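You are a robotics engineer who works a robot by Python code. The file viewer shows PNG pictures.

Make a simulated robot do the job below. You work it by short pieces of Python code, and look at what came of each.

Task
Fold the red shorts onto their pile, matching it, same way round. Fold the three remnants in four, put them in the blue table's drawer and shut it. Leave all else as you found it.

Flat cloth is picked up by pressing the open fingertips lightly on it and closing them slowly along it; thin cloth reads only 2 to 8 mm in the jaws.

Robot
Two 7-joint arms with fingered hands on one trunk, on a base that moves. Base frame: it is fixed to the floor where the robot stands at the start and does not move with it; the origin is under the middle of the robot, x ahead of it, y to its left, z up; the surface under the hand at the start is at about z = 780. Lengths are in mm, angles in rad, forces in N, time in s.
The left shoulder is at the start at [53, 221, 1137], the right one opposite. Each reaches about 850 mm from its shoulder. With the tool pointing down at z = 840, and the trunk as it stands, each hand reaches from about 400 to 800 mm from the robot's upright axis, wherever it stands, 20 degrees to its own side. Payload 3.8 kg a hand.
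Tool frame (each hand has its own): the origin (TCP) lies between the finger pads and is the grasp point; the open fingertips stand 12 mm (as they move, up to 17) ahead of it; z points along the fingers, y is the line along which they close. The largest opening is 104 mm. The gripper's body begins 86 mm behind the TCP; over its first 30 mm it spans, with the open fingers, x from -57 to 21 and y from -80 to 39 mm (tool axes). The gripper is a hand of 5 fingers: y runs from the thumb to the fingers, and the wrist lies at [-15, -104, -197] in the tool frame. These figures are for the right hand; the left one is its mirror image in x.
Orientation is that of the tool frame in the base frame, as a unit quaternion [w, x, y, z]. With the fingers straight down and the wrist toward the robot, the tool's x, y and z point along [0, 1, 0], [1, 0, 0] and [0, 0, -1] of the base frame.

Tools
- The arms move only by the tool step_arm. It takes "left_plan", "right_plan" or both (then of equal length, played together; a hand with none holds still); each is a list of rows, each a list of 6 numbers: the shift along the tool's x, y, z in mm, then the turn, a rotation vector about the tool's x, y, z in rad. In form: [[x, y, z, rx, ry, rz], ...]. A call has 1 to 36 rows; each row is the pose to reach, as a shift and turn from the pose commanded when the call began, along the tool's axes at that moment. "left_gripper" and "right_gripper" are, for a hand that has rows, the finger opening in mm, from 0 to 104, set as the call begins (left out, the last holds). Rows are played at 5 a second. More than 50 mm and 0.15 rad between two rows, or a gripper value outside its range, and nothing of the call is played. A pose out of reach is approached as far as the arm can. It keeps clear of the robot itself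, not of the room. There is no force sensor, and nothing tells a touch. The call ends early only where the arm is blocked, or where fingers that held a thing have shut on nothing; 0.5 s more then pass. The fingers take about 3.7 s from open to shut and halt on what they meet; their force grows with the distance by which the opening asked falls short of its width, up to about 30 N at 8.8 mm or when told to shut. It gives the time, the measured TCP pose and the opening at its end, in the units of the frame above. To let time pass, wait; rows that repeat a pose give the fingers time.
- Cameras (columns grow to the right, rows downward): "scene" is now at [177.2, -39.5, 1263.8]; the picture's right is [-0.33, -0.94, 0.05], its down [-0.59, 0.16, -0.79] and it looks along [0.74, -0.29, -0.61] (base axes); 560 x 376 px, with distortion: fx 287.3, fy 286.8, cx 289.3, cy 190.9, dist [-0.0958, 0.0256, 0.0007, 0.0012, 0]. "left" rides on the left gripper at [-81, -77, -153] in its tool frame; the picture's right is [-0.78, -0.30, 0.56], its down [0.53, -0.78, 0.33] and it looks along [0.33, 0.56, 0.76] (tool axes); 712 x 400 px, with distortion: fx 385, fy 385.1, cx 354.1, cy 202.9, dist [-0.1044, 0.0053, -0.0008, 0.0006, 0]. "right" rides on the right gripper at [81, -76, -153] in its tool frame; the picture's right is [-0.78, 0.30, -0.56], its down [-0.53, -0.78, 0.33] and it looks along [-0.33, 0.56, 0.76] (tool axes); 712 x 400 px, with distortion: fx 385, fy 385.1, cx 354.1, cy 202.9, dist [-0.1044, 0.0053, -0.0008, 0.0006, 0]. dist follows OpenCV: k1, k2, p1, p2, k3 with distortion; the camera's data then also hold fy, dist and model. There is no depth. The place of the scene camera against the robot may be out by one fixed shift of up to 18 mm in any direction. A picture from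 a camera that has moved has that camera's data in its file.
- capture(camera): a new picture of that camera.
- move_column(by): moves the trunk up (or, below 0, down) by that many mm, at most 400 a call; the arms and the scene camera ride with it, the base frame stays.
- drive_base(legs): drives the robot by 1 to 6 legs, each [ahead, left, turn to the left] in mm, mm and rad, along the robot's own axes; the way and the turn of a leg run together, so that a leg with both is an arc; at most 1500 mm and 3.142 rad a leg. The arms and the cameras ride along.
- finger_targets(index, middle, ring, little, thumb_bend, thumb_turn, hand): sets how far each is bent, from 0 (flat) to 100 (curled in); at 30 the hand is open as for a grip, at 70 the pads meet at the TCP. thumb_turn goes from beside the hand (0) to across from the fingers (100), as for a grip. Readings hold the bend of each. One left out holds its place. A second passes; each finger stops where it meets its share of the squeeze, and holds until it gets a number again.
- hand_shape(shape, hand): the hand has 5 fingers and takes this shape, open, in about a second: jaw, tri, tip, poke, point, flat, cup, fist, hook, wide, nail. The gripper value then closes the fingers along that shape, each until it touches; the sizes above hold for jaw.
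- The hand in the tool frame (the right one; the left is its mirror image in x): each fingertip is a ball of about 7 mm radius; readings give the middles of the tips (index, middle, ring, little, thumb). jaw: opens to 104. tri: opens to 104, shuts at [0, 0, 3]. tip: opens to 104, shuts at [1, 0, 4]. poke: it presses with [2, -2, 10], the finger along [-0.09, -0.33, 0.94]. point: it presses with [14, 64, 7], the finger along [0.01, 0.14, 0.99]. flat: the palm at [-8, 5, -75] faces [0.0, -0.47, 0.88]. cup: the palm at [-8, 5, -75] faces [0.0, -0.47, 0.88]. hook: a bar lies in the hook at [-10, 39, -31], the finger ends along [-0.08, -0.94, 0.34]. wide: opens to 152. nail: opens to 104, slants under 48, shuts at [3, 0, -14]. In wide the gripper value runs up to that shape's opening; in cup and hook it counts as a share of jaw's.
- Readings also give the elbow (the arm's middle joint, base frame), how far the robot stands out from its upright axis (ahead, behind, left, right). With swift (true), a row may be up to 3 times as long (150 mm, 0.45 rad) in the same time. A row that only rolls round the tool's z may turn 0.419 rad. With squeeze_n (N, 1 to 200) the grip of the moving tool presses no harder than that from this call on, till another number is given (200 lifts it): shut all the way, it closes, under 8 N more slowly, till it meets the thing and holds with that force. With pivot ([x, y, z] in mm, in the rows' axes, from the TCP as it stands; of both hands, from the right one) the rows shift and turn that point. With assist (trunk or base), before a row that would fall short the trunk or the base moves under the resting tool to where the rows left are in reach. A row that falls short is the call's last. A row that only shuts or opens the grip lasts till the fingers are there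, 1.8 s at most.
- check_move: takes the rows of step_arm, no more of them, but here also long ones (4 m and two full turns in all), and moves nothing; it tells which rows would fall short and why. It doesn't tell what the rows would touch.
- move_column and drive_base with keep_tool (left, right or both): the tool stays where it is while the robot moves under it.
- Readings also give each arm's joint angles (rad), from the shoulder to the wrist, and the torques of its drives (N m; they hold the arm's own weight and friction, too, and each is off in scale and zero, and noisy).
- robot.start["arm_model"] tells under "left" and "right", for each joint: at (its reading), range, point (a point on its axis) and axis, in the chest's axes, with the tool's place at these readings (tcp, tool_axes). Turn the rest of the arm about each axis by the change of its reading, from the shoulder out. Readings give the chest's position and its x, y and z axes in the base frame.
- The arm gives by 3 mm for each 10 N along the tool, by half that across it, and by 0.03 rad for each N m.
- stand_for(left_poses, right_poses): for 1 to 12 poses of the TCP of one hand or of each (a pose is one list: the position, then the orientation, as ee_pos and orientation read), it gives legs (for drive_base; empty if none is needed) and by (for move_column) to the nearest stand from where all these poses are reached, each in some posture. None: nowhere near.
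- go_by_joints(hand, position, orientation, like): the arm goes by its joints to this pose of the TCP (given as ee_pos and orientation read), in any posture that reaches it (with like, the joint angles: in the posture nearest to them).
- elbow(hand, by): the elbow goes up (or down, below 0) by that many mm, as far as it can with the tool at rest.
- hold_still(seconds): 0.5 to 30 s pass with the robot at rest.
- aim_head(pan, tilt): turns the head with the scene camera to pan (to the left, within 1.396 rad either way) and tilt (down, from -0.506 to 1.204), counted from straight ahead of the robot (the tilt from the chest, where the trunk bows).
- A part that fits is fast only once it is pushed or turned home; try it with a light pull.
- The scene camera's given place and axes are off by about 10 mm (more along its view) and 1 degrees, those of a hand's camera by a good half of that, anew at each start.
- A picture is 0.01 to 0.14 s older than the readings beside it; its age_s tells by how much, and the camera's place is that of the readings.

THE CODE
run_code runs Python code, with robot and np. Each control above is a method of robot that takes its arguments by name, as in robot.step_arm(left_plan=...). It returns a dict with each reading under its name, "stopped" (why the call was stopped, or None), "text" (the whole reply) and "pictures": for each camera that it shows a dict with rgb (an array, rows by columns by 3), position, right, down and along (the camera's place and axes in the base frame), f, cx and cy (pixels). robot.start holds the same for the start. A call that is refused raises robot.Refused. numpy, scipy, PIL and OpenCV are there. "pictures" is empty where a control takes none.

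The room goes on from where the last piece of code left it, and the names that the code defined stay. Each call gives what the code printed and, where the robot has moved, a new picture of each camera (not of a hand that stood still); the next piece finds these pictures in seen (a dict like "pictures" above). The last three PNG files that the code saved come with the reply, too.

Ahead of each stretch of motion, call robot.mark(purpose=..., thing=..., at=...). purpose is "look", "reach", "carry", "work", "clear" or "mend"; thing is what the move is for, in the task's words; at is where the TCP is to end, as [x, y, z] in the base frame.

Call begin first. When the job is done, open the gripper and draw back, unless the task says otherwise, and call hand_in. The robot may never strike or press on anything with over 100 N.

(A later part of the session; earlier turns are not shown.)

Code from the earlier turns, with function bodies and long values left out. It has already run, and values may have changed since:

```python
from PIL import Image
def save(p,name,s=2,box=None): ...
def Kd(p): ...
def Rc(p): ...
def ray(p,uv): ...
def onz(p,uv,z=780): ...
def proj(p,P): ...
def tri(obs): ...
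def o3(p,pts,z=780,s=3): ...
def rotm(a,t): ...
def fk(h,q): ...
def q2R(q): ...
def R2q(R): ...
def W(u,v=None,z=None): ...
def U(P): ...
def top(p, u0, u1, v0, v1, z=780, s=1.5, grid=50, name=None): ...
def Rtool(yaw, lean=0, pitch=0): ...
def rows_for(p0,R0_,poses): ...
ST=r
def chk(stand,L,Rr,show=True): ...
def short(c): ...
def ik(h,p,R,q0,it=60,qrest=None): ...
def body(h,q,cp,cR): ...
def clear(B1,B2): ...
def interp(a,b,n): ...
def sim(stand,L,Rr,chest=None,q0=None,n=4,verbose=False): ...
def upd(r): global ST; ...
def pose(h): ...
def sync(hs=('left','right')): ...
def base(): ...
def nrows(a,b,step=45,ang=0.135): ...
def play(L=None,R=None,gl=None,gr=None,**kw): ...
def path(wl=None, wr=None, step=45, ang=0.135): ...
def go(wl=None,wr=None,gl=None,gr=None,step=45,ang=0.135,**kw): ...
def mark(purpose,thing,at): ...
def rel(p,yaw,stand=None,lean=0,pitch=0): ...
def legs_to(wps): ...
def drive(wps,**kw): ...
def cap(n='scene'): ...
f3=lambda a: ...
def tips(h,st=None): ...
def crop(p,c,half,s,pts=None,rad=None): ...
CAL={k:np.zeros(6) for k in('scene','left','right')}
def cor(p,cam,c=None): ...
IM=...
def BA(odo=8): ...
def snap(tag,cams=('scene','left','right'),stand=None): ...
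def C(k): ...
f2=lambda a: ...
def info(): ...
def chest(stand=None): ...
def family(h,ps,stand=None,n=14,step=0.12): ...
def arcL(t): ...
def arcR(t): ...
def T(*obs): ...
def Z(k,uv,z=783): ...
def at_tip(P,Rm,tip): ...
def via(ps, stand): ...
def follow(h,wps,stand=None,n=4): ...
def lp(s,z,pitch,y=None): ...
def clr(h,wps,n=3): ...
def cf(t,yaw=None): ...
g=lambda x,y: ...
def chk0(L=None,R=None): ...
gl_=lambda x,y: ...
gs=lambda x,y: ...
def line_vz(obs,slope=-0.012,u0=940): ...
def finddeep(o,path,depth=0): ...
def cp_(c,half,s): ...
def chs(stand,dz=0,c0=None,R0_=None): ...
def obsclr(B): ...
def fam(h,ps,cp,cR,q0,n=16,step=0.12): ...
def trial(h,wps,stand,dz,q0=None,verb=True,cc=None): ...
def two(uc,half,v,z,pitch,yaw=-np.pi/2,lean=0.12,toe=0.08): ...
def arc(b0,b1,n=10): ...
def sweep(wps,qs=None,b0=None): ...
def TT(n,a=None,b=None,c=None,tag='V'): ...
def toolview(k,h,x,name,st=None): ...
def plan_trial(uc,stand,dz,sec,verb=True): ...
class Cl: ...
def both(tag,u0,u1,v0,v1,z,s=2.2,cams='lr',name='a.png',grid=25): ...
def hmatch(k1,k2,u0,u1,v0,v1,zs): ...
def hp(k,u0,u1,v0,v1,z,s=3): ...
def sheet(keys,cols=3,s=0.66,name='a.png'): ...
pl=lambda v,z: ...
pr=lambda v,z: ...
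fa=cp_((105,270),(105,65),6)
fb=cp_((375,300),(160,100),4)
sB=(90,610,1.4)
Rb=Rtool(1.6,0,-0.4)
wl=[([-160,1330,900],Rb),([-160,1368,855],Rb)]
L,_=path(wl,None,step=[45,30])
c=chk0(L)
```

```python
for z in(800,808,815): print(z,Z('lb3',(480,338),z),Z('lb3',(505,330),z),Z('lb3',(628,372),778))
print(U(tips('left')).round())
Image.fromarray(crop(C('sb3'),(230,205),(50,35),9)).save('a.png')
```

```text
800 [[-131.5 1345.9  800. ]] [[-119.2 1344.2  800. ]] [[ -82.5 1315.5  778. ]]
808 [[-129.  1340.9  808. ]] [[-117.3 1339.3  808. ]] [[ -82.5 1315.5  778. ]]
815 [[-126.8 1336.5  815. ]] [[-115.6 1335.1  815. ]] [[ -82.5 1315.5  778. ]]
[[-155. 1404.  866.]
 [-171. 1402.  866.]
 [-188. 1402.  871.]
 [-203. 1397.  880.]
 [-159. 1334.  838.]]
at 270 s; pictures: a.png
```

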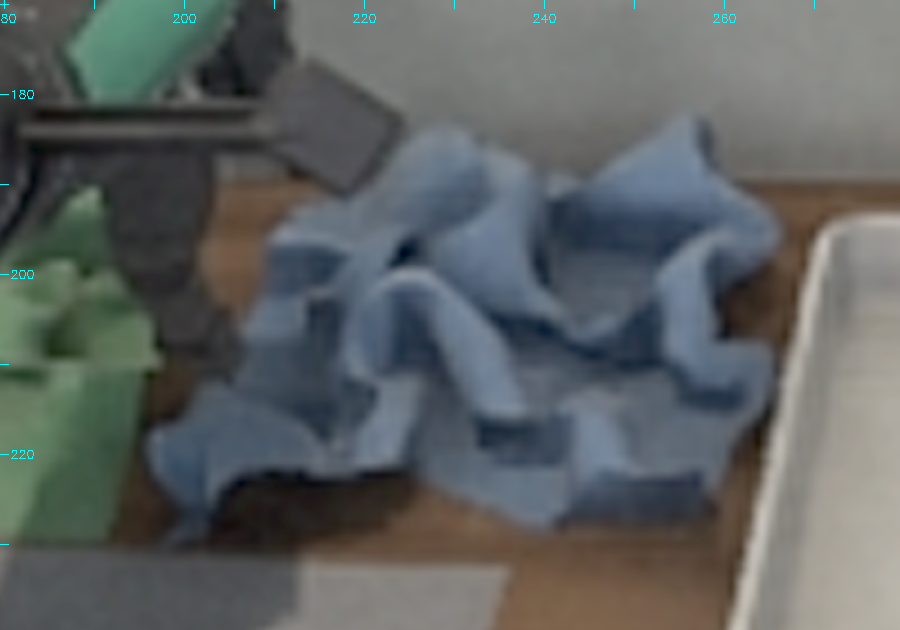

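```python
L=[([-153,1374,z_],Rb) for z_ in(842,832,824,817)]
mark('work','blue crumpled piece on the brown table',L[-1][0])
r=play(L);info();snap('b4',['scene','left'])
a=crop(C('sb3'),(230,205),(50,35),6);b=crop(C('sb4'),(230,205),(50,35),6);Image.fromarray(np.hstack([a,b])).save('a.png')
save(IM['lb4'][0],'b.png',2)
```

```text
left at [-152.4 1373.6  817.3] err [ 0.6 -0.4  0.3] rot 0.005 gap 60.6 elbow [-229.  879.  934.]
left tq [14.38, 3.24, 5.46, 6.1, -0.45, 0.79, 0.05] bend [47.0, 47.0, 47.0, 48.0, 46.0, 100.0] tipz [820.9 821.1 825.6 835.2 792.3]
right tq [5.85, 5.36, 3.9, 6.37, -0.66, 0.6, 0.05] bend [47.0, 47.0, 47.0, 47.0, 47.0, 100.0] tipz [953.7 953.9 957.1 966.5 895. ]
at 271 s; pictures: scene, left, a.png, b.png
```

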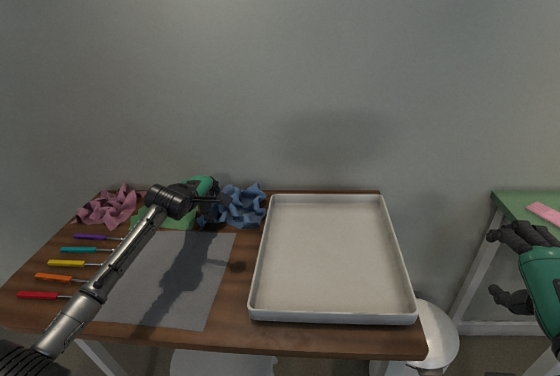

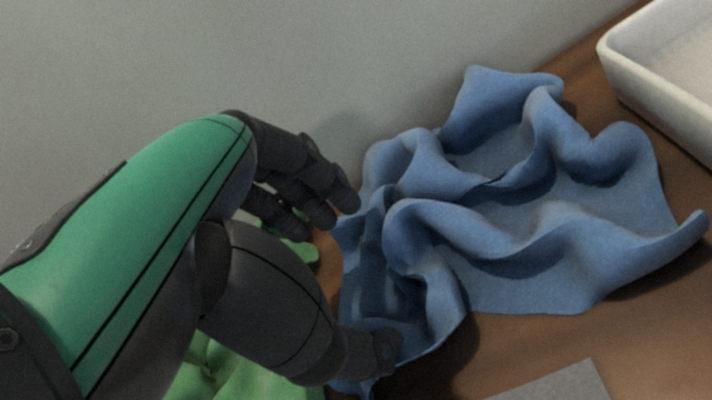

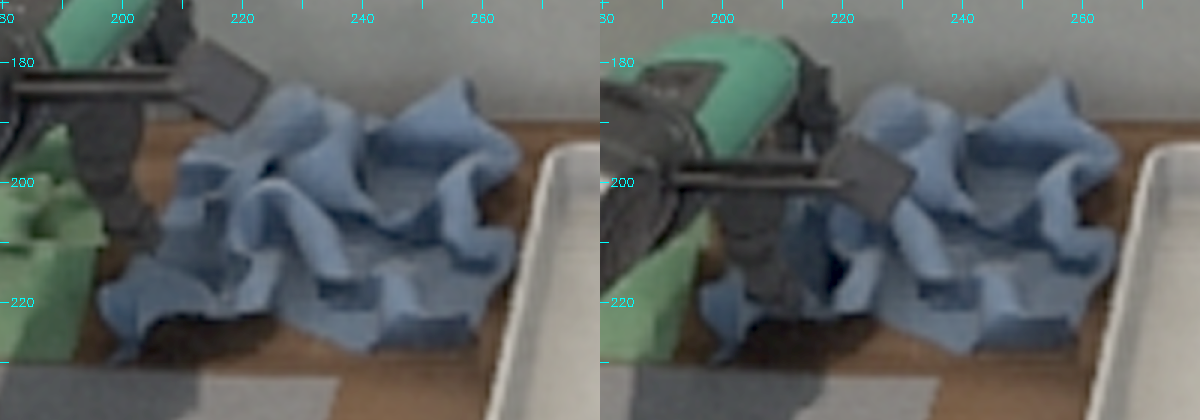

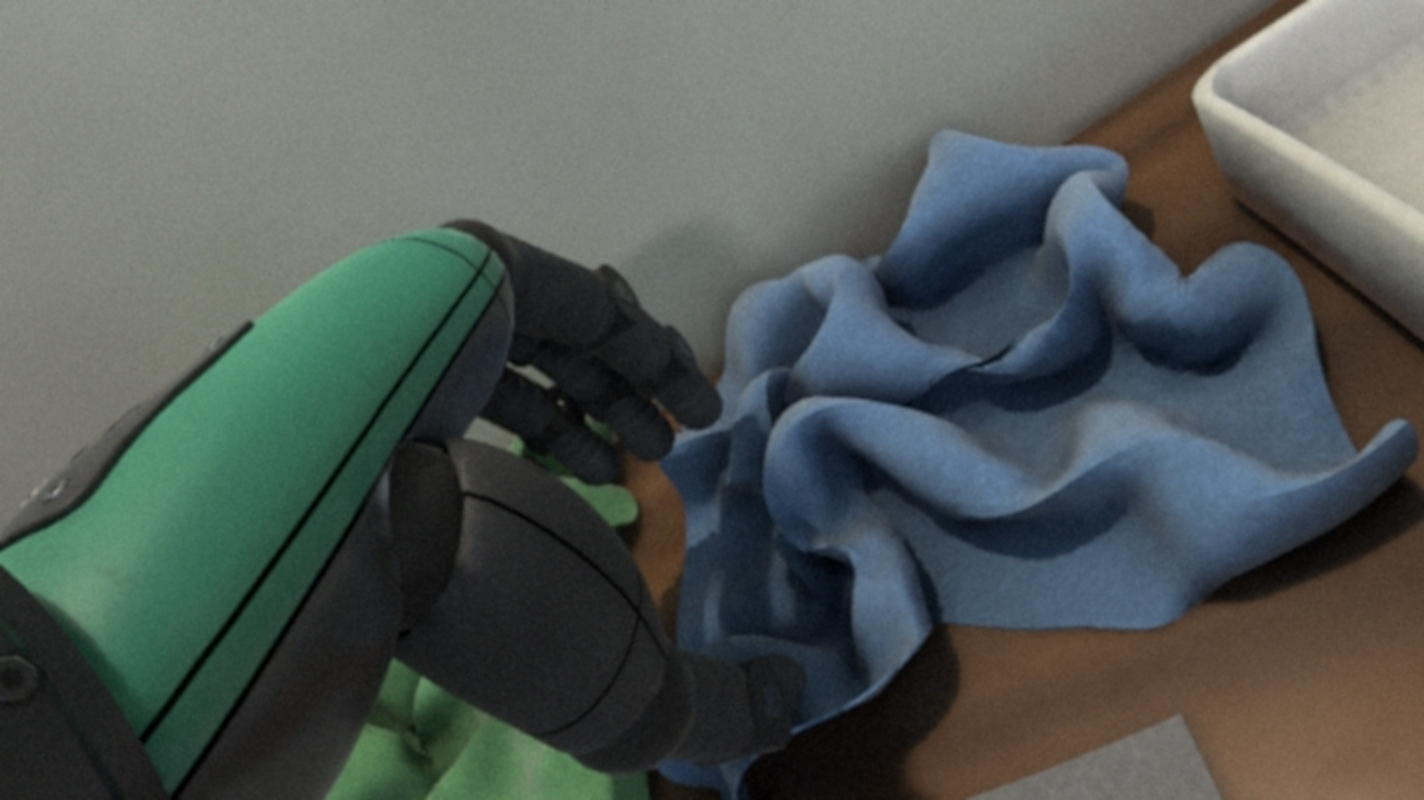

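```python
a=crop(C('lb3'),(410,345),(70,50),5);b=crop(C('lb4'),(410,345),(70,50),5);Image.fromarray(np.hstack([a,b])).save('a.png')
fa=cp_((230,205),(50,35),9)
print('edge right of thumb',T(('lb4',(438,347)),('sb3',fa(350,473))))
print('arch foot',T(('lb4',(367,398)),('sb3',fa(205,530))))
print('corner',T(('lb4',(588,312)),('sb3',fa(555,528))),T(('lb4',(588,312)),('lb3',(617,332))))
print(U(tips('left')).round())
```

```text
edge right of thumb (array([-141.2, 1338. ,  791.7]), [8.1, 8.1])
arch foot (array([-201.7, 1352.5,  755.3]), [4.6, 4.6])
corner (array([ -80.8, 1318.7,  794.9]), [5.8, 5.8]) (array([ -77.3, 1342.6,  758.5]), [0.6, 0.6])
[[-147. 1410.  828.]
 [-164. 1408.  828.]
 [-181. 1408.  833.]
 [-195. 1402.  842.]
 [-151. 1340.  799.]]
at 271 s; pictures: a.png
```

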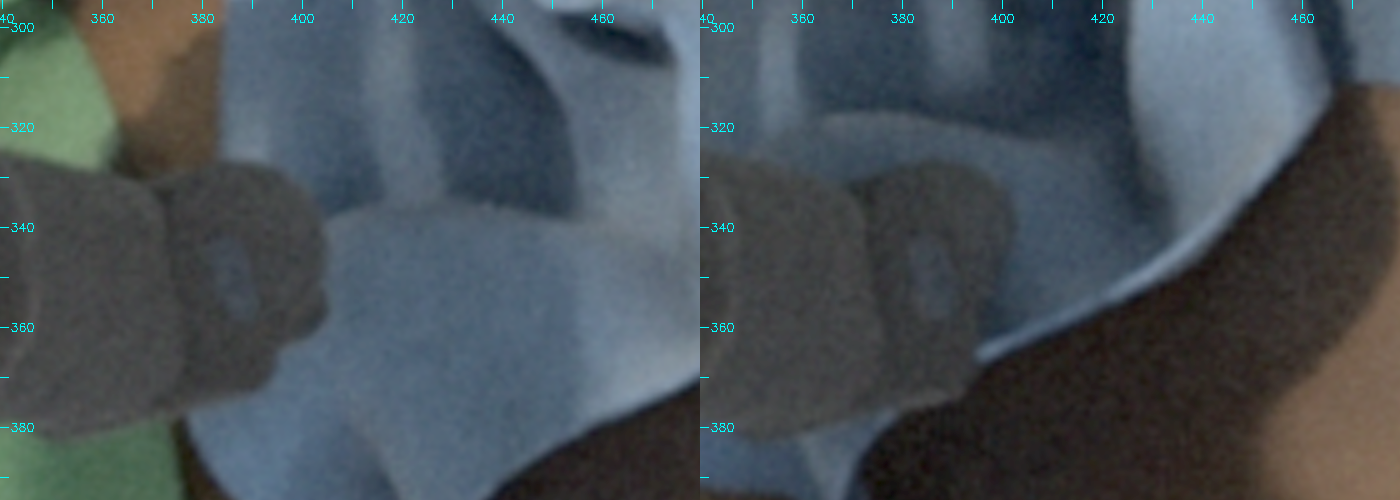

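```python
tl=rel((510,190,950),-0.1,pitch=-0.9)
wl=[([-153,1365,860],Rb),tl]
L,_=path(wl,None,step=[25,45]);c=chk0(L);print(c);follow('left',wl);assert c=='OK'
mark('clear','blue crumpled piece on the brown table',tl[0])
r=play(L);print(ST['stands out'])
WALL=1365
wps=[(420,630,0.95),(690,710,0.85)];sweep(wps)
mark('reach','remnants',rel((510,-190,935),0,wps[-1])[0])
r=upd(robot.aim_head(pan=0.0,tilt=0.55))
r=drive(wps);snap('c0');save(IM['sc0'][0],'a.png',2.5)
```

```text
OK
[-153. 1365.  860.] e 0 elbow [-240.  877.  939.] wrist [-163. 1191. 1001.] [ 0.7   0.57 -0.26  1.4   0.27 -0.85  0.43]
[  -7. 1144.  950.] e 0 elbow [-256.  681.  880.] wrist [-80. 937. 991.] [-0.12  0.49 -0.12  2.4  -0.26 -0.58  0.66]
left at [  -6.8 1143.8  949.9] err [-0.3 -0.2 -0.1] rot 0.004 gap 60.6 elbow [-250.  678.  878.]
[550.0, 380.0, 420.0, 480.0]
(420, 630, 0.95) wall,pole,post,table(axis),lampfoot(axis),lowest [ 451. 2502.  875.    0. 2591.  806.]
(690, 710, 0.85) wall,pole,post,table(axis),lampfoot(axis),lowest [ 154. 2513.  887.    0. 2621.  806.]
base [695.53 719.6    0.85] stands out [550.0, 370.0, 420.0, 480.0]
at 279 s; pictures: scene, right, left, a.png
```

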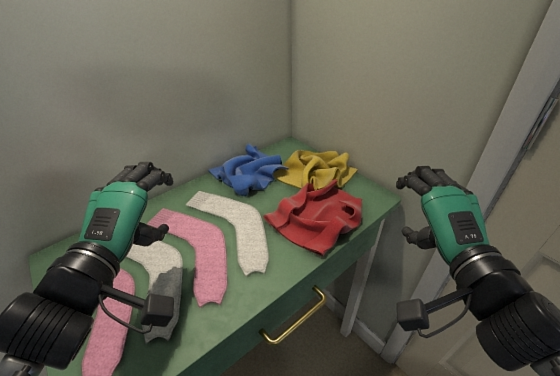

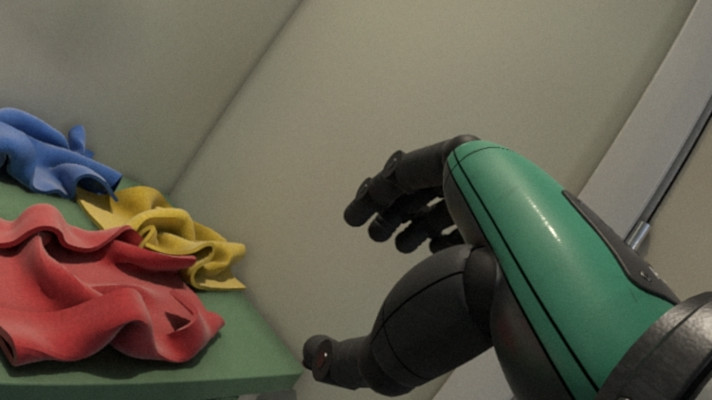

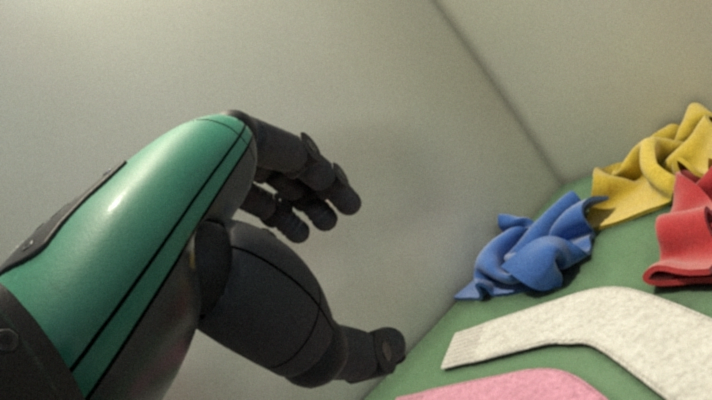

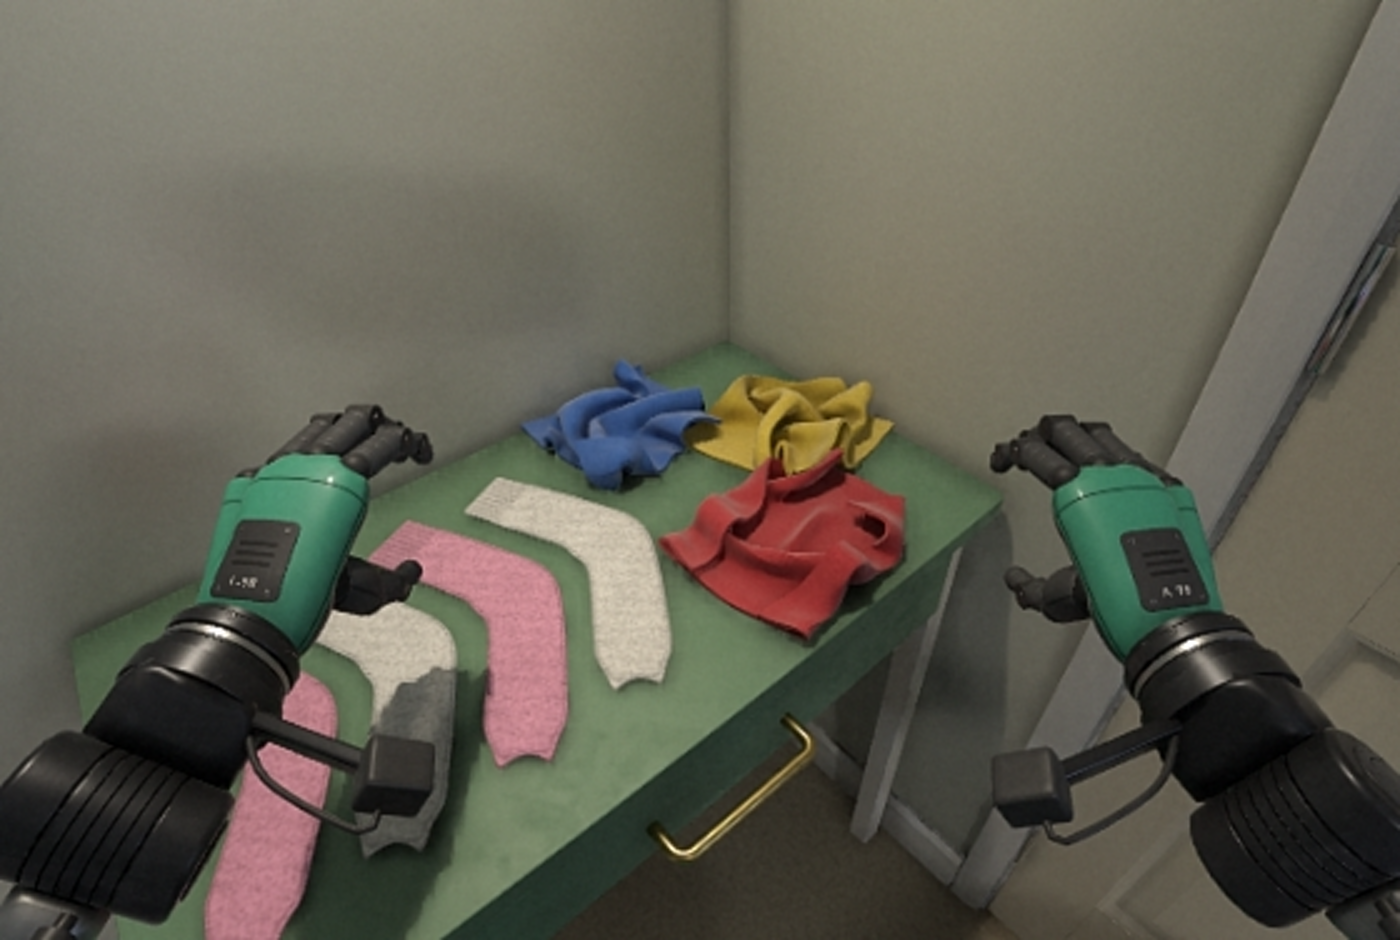

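```python
Image.fromarray(crop(C('sc0'),(288,200),(85,62),8)).save('a.png')
Image.fromarray(crop(C('rc0'),(135,250),(135,150),4)).save('b.png')
Image.fromarray(crop(C('lc0'),(577,205),(135,110),5)).save('c.png')
```

```text
at 279 s; pictures: a.png, b.png, c.png
```

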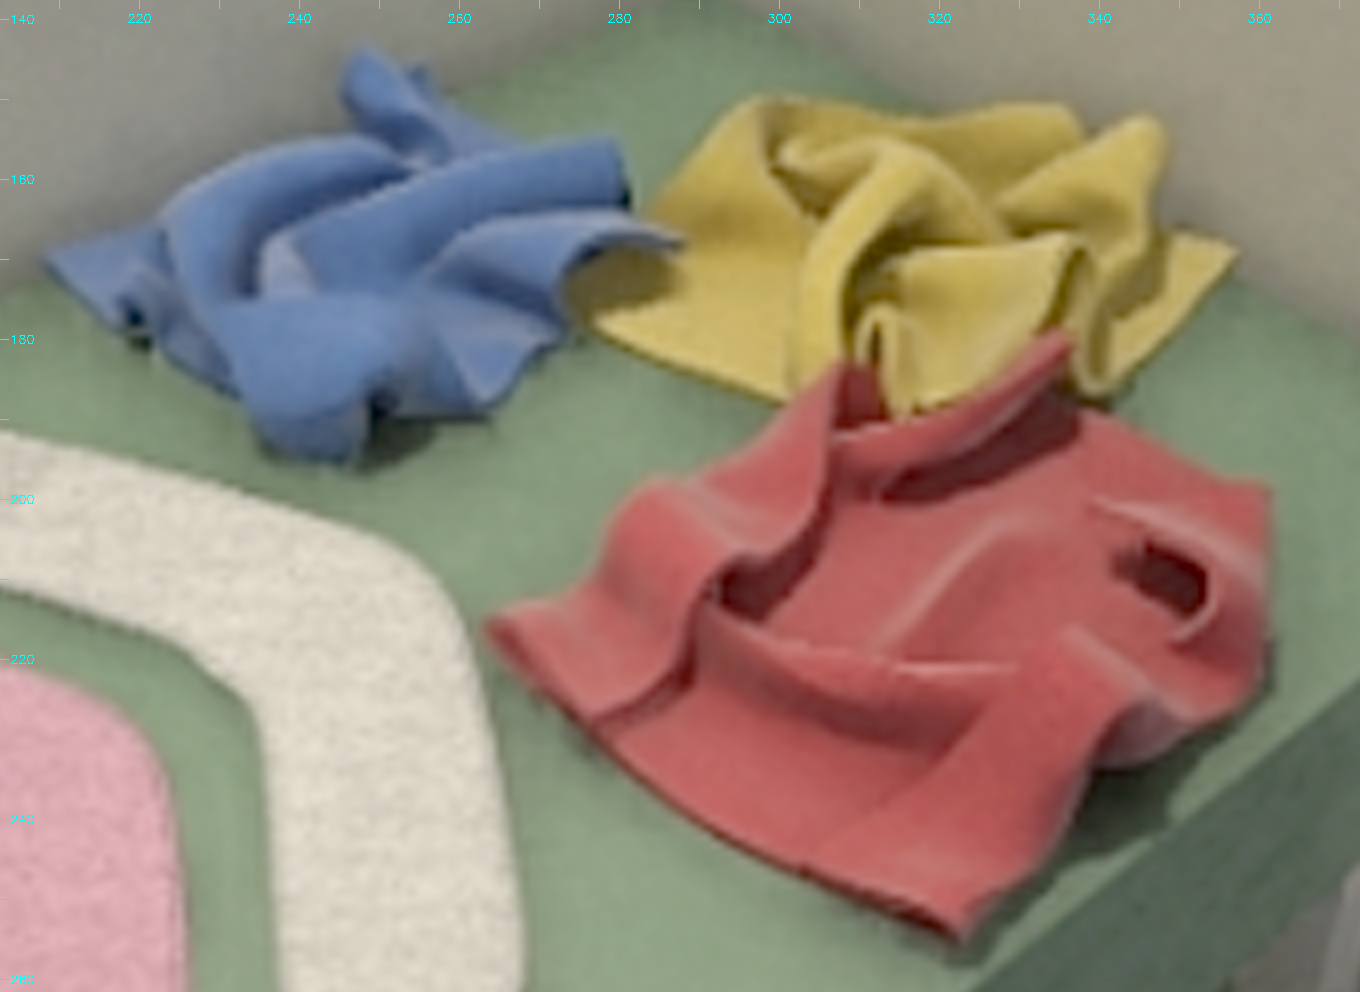

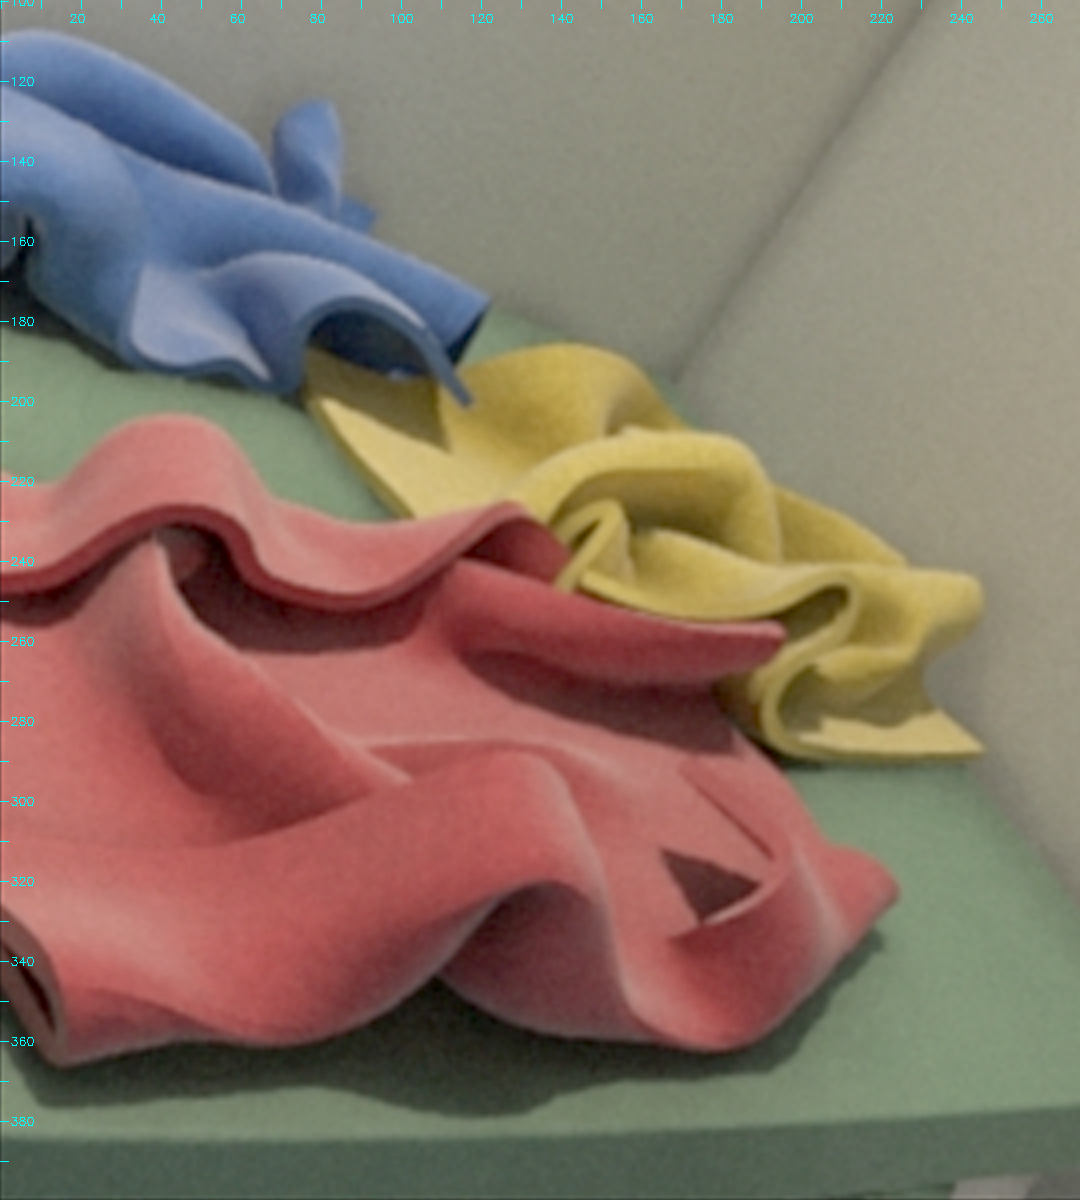

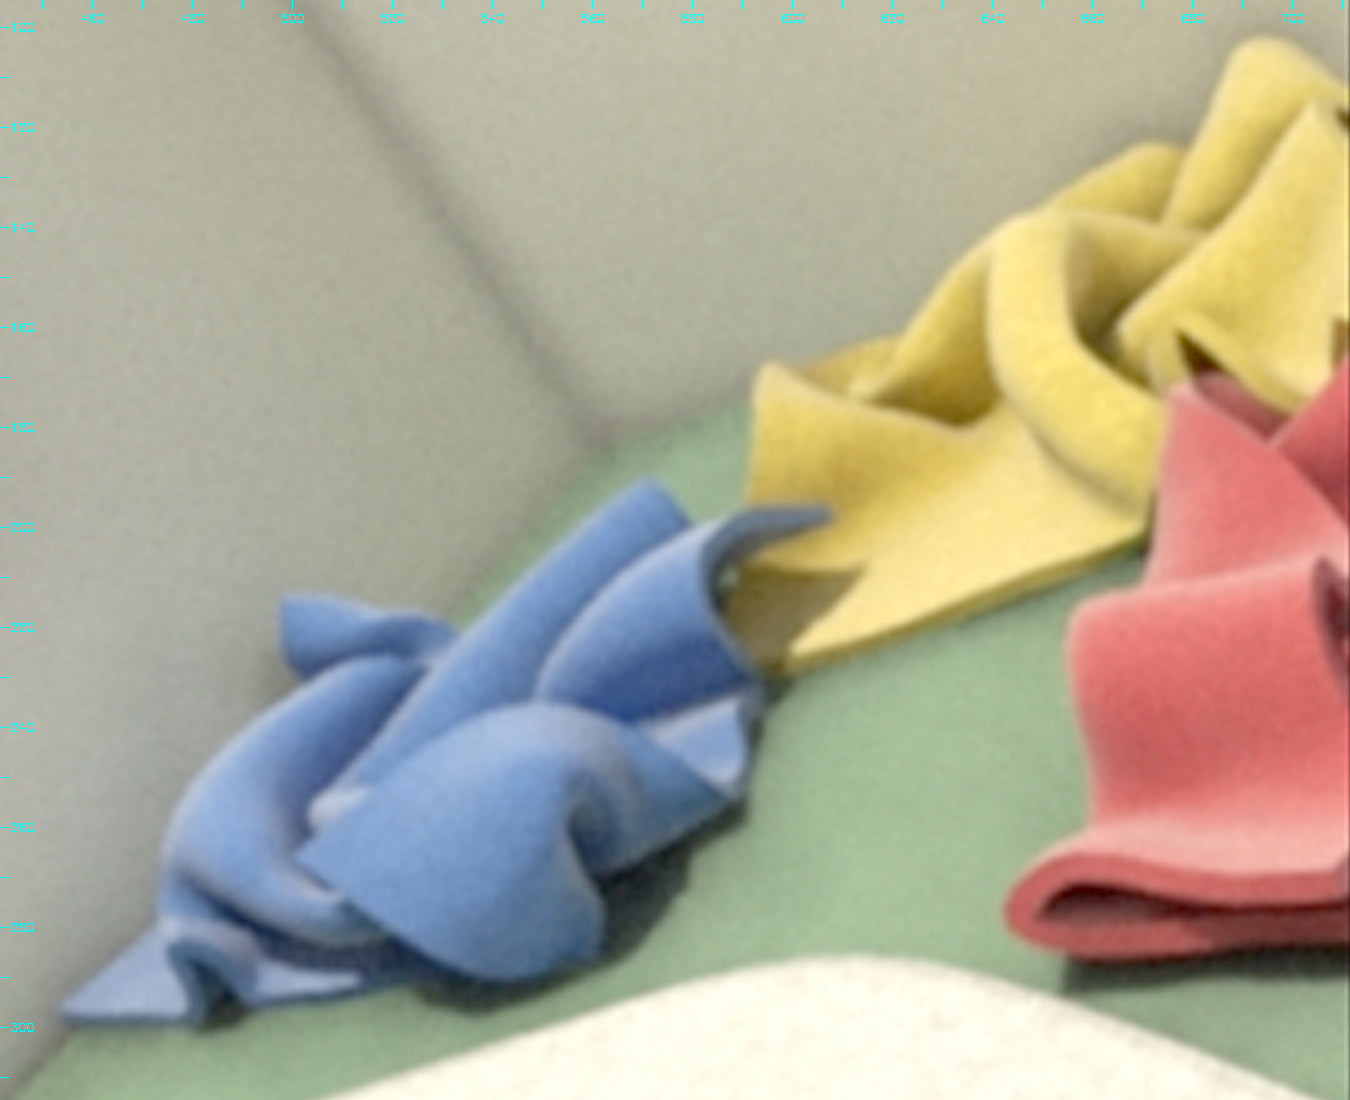

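```python
a_=cp_((288,200),(85,62),8);b_=cp_((135,250),(135,150),4);c_=cp_((577,205),(135,110),5)
t='c0'
TT('red P1',(487,625),None,(1005,912),t)
TT('red P3',(960,938),(62,1062),None,t)
TT('red arch1',(715,580),(175,512),(1322,562),t)
TT('red arch2',(845,365),(510,505),(1190,375),t)
TT('red tip',(1067,333),(783,628),None,t)
TT('red P6',(1270,487),(897,890),None,t)
TT('yel cornerR',(1240,252),(985,748),None,t)
TT('yel cornerL',(565,305),(305,398),(765,672),t)
TT('blue cornerR',(682,243),(470,404),(833,515),t)
TT('blue cornerL',(45,260),None,(60,1017),t)
TT('blue cornerF',(212,305),None,(295,862),t)
TT('blue cornerB',(425,65),(377,212),None,t)
for n,p_ in[('A',(597,720)),('B',(805,865))]: print(n,Z('sc0',a_(*p_),790))
im=top(C('sc0'),1000,1420,1030,1560,z=790,s=2.2,grid=25,name='a.png')
```

```text
red P1 [1055.4 1222.1  816.1] [0.3, 0.3]
red P3 [1112.2 1097.   756.4] [3.7, 3.7]
red arch1 [1123.1 1193.4  813.7] [9.4, 7.5, 8.2]
red arch2 [1210.8 1235.1  814.2] [5.4, 5.5, 5.8]
red tip [1281.3 1207.4  806.7] [5.3, 5.3]
red P6 [1294.9 1133.1  781.1] [5.6, 5.6]
yel cornerR [1395.8 1220.9  774.2] [4.8, 4.8]
yel cornerL [1201.6 1350.7  775.9] [10.7, 7.5, 7.6]
blue cornerR [1238.3 1335.3  794.7] [8.3, 6.1, 5.7]
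blue cornerL [1064.3 1468.8  800.2] [3.4, 3.4]
blue cornerF [1070.5 1367.8  832.5] [3.4, 3.4]
blue cornerB [1261.6 1522.6  775.2] [3.8, 3.8]
A [[1069.5 1194.9  790. ]]
B [[1075.6 1121.4  790. ]]
at 279 s; pictures: a.png
```

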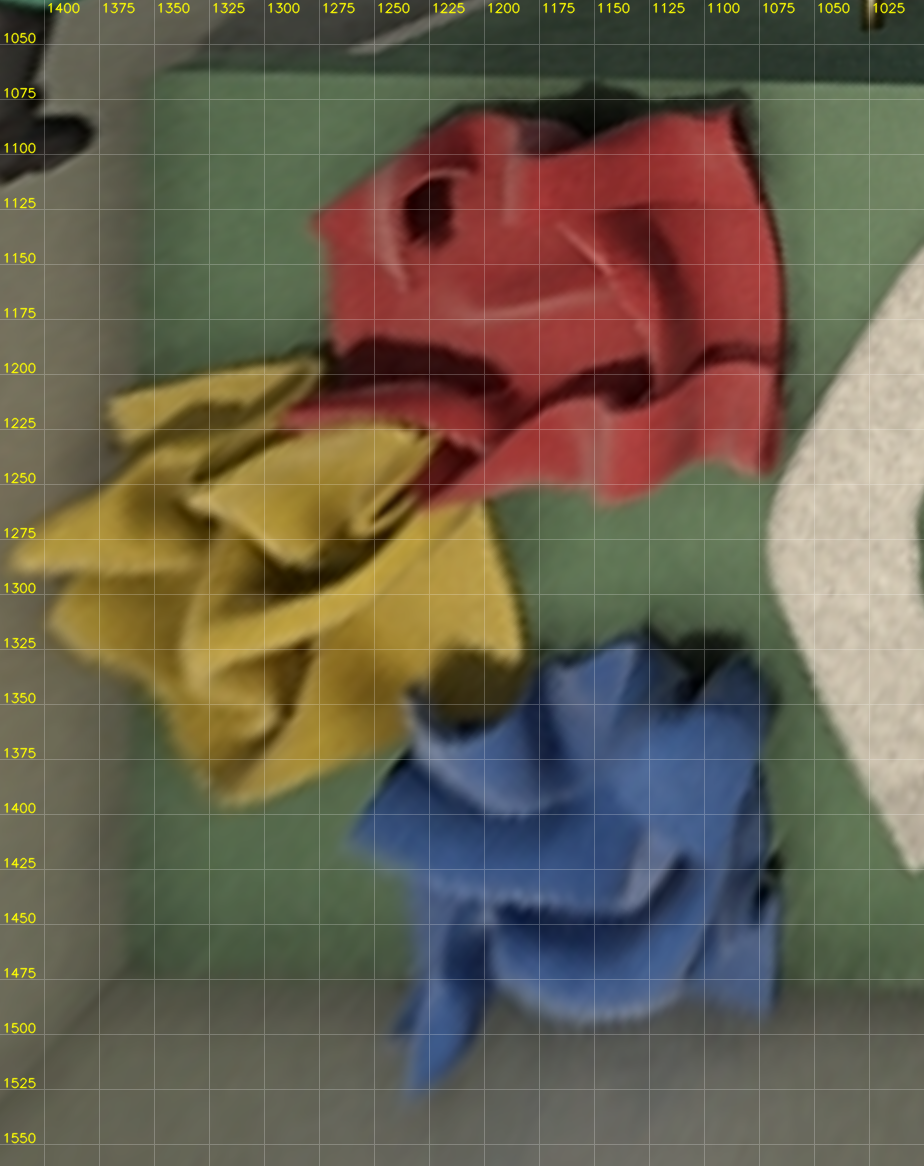

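```python
tl_,tr_=tips('left'),tips('right')
a=crop(C('lc0'),(350,280),(80,110),4,pts=tl_);b=crop(C('rc0'),(365,280),(80,110),4,pts=tr_);Image.fromarray(np.hstack([a,b])).save('a.png')
a=crop(C('sc0'),(150,205),(40,50),8,pts=tl_);b=crop(C('sc0'),(420,205),(40,50),8,pts=tr_);Image.fromarray(np.hstack([a,b])).save('b.png')
a=crop(IM['lc0'][0],(350,280),(80,110),4,pts=tl_);b=crop(IM['rc0'][0],(365,280),(80,110),4,pts=tr_);Image.fromarray(np.hstack([a,b])).save('c.png')
np.set_printoptions(precision=4);print(CAL);np.set_printoptions(precision=2)
```

```text
{'scene': array([-7.6612, 12.1808,  7.769 ,  0.0047,  0.007 ,  0.0207]), 'left': array([-0.2311,  4.2788, 10.0326, -0.0013, -0.0072,  0.007 ]), 'right': array([ 3.1743, -3.0695, -1.1163, -0.0092,  0.0027, -0.0013])}
at 279 s; pictures: a.png, b.png, c.png
```

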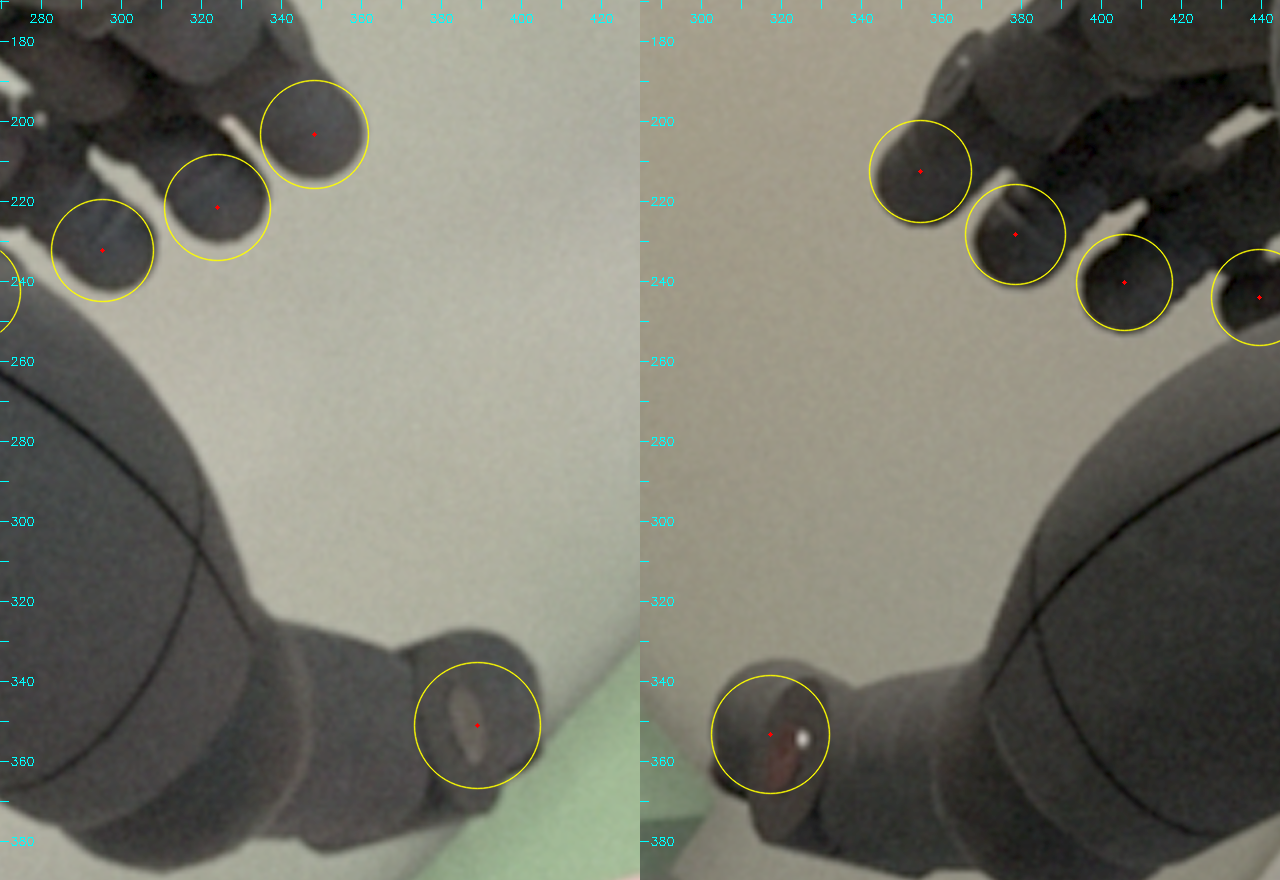

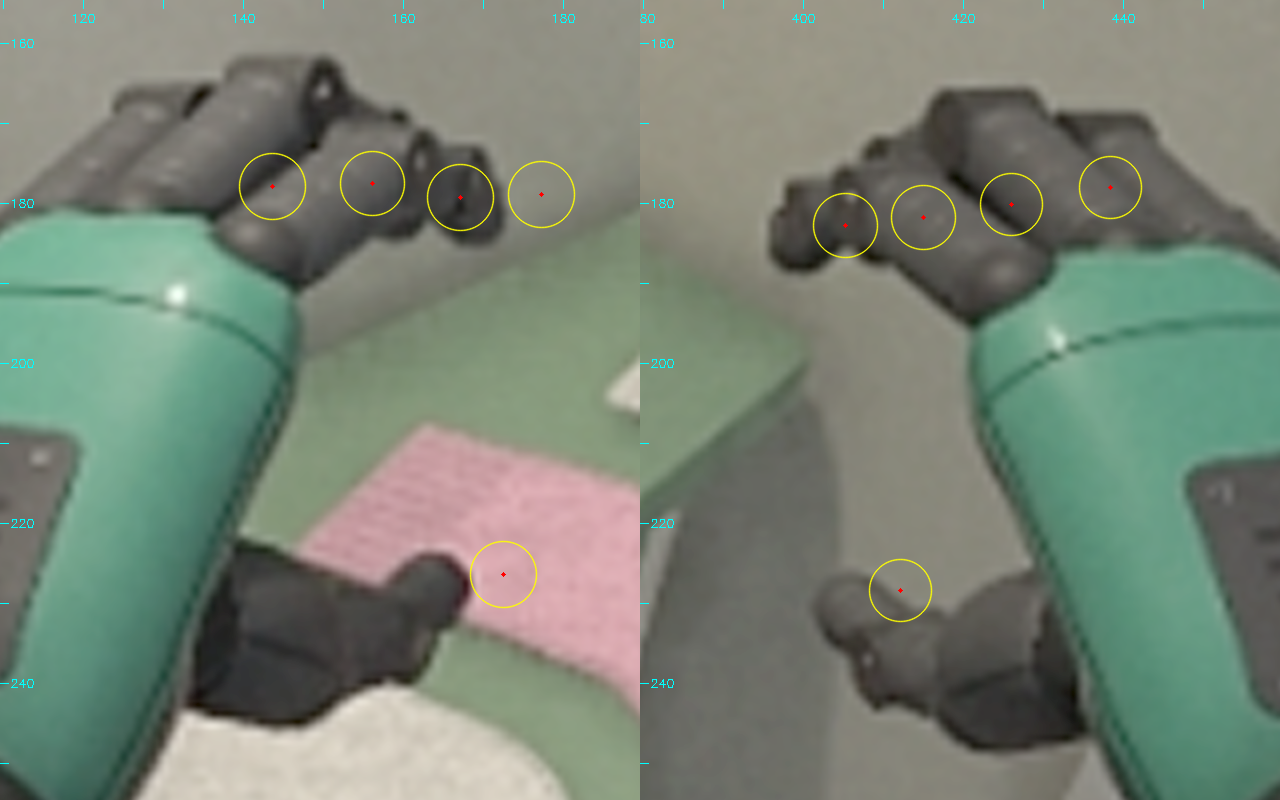

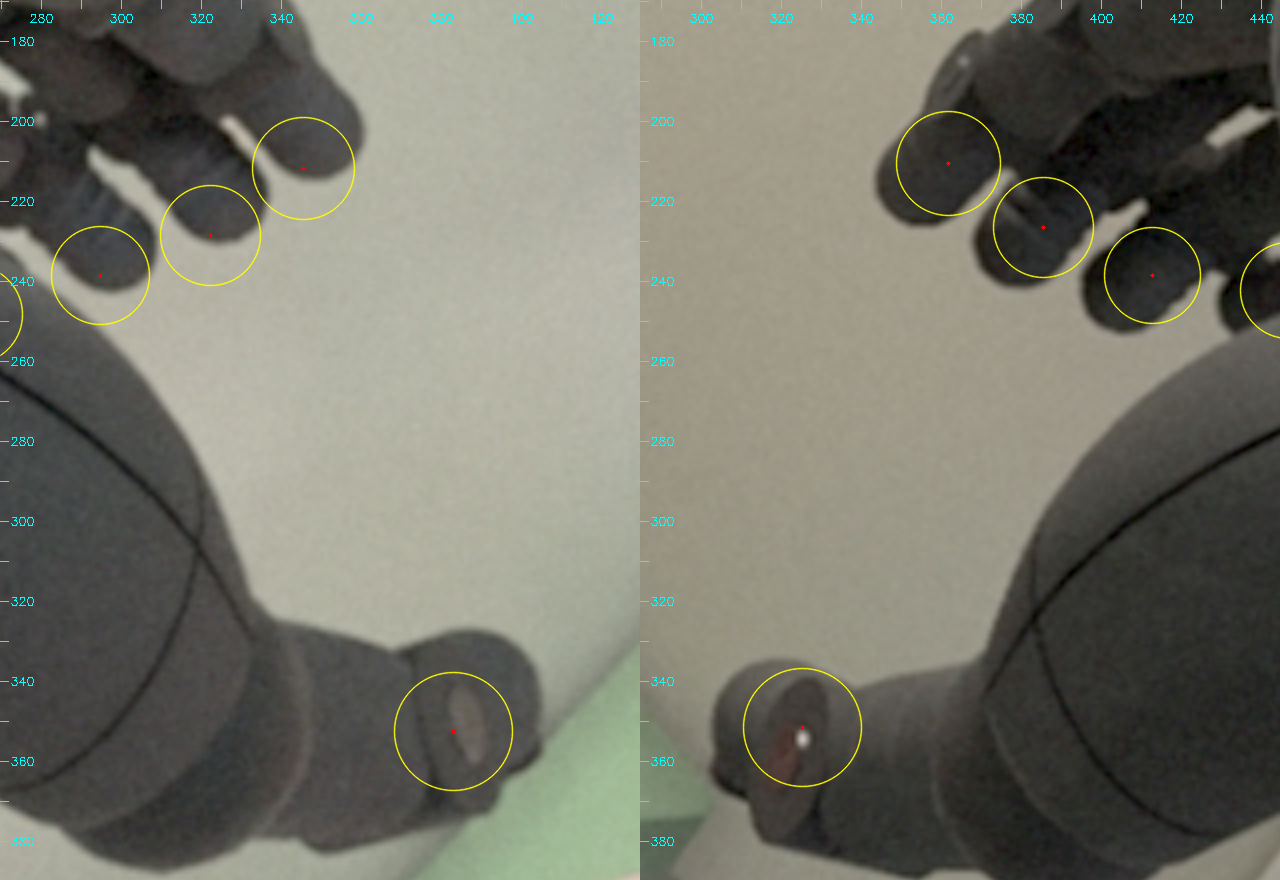

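```python
HC={}
for h in('left','right'):
    p=IM[h[0]+'c0'][0];Rt=q2R(ST[h+'_orientation']);HC[h]=(Rt.T@(p['position']-np.array(ST[h+'_ee_pos'])),Rt.T@Rc(p))
def tool_of(k):
    h=IM[k][1];p=IM[k][0];Rt=Rc(p)@HC[h][1].T;return p['position']-Rt@HC[h][0],Rt
def tipw(tag,h,t): 
    P,Rt=tool_of(h[0]+tag);return P+Rt@np.array(t,float)
t60={h:ST[h+'_fingertips'] for h in('left','right')};print(t60)
tV={'left':[[-5.8,20.3,3.2],0,0,0,[-0.1,-21.6,3.1]],'right':[[6.8,28.9,3.8],0,0,0,[0.3,-29.5,3.0]]}
FT={}
rows=[];CC={}
for tag,tt in[('U',tV),('W',tV),('b0',t60),('b1',t60)]:
    ims=[]
    for h in('left','right'):
        pts=[tipw(tag,h,tt[h][0]),tipw(tag,h,tt[h][4])];FT[tag,h]=pts
        c=proj(C('s'+tag),np.mean(pts,0))[0].astype(int);CC[tag,h]=c
        ims.append(crop(C('s'+tag),c,(25,45),6,pts=pts))
    rows.append(np.hstack(ims))
Image.fromarray(np.vstack([np.hstack(rows[:2]),np.hstack(rows[2:])])).save('a.png');print(CC)
```

```text
{'left': [[-6.0, 37.1, 4.2], [10.5, 36.0, 3.4], [27.2, 38.2, -0.6], [41.9, 37.0, -11.5], [-0.3, -38.1, 3.4]], 'right': [[6.4, 36.6, 3.8], [-10.8, 37.0, 4.0], [-28.0, 38.2, 0.3], [-42.2, 40.3, -12.2], [-0.2, -38.4, 3.4]]}
{('U', 'left'): array([169, 196]), ('U', 'right'): array([412, 190]), ('W', 'left'): array([169, 196]), ('W', 'right'): array([412, 190]), ('b0', 'left'): array([117, 338]), ('b0', 'right'): array([364, 311]), ('b1', 'left'): array([117, 338]), ('b1', 'right'): array([364, 311])}
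at 279 s; pictures: a.png
```

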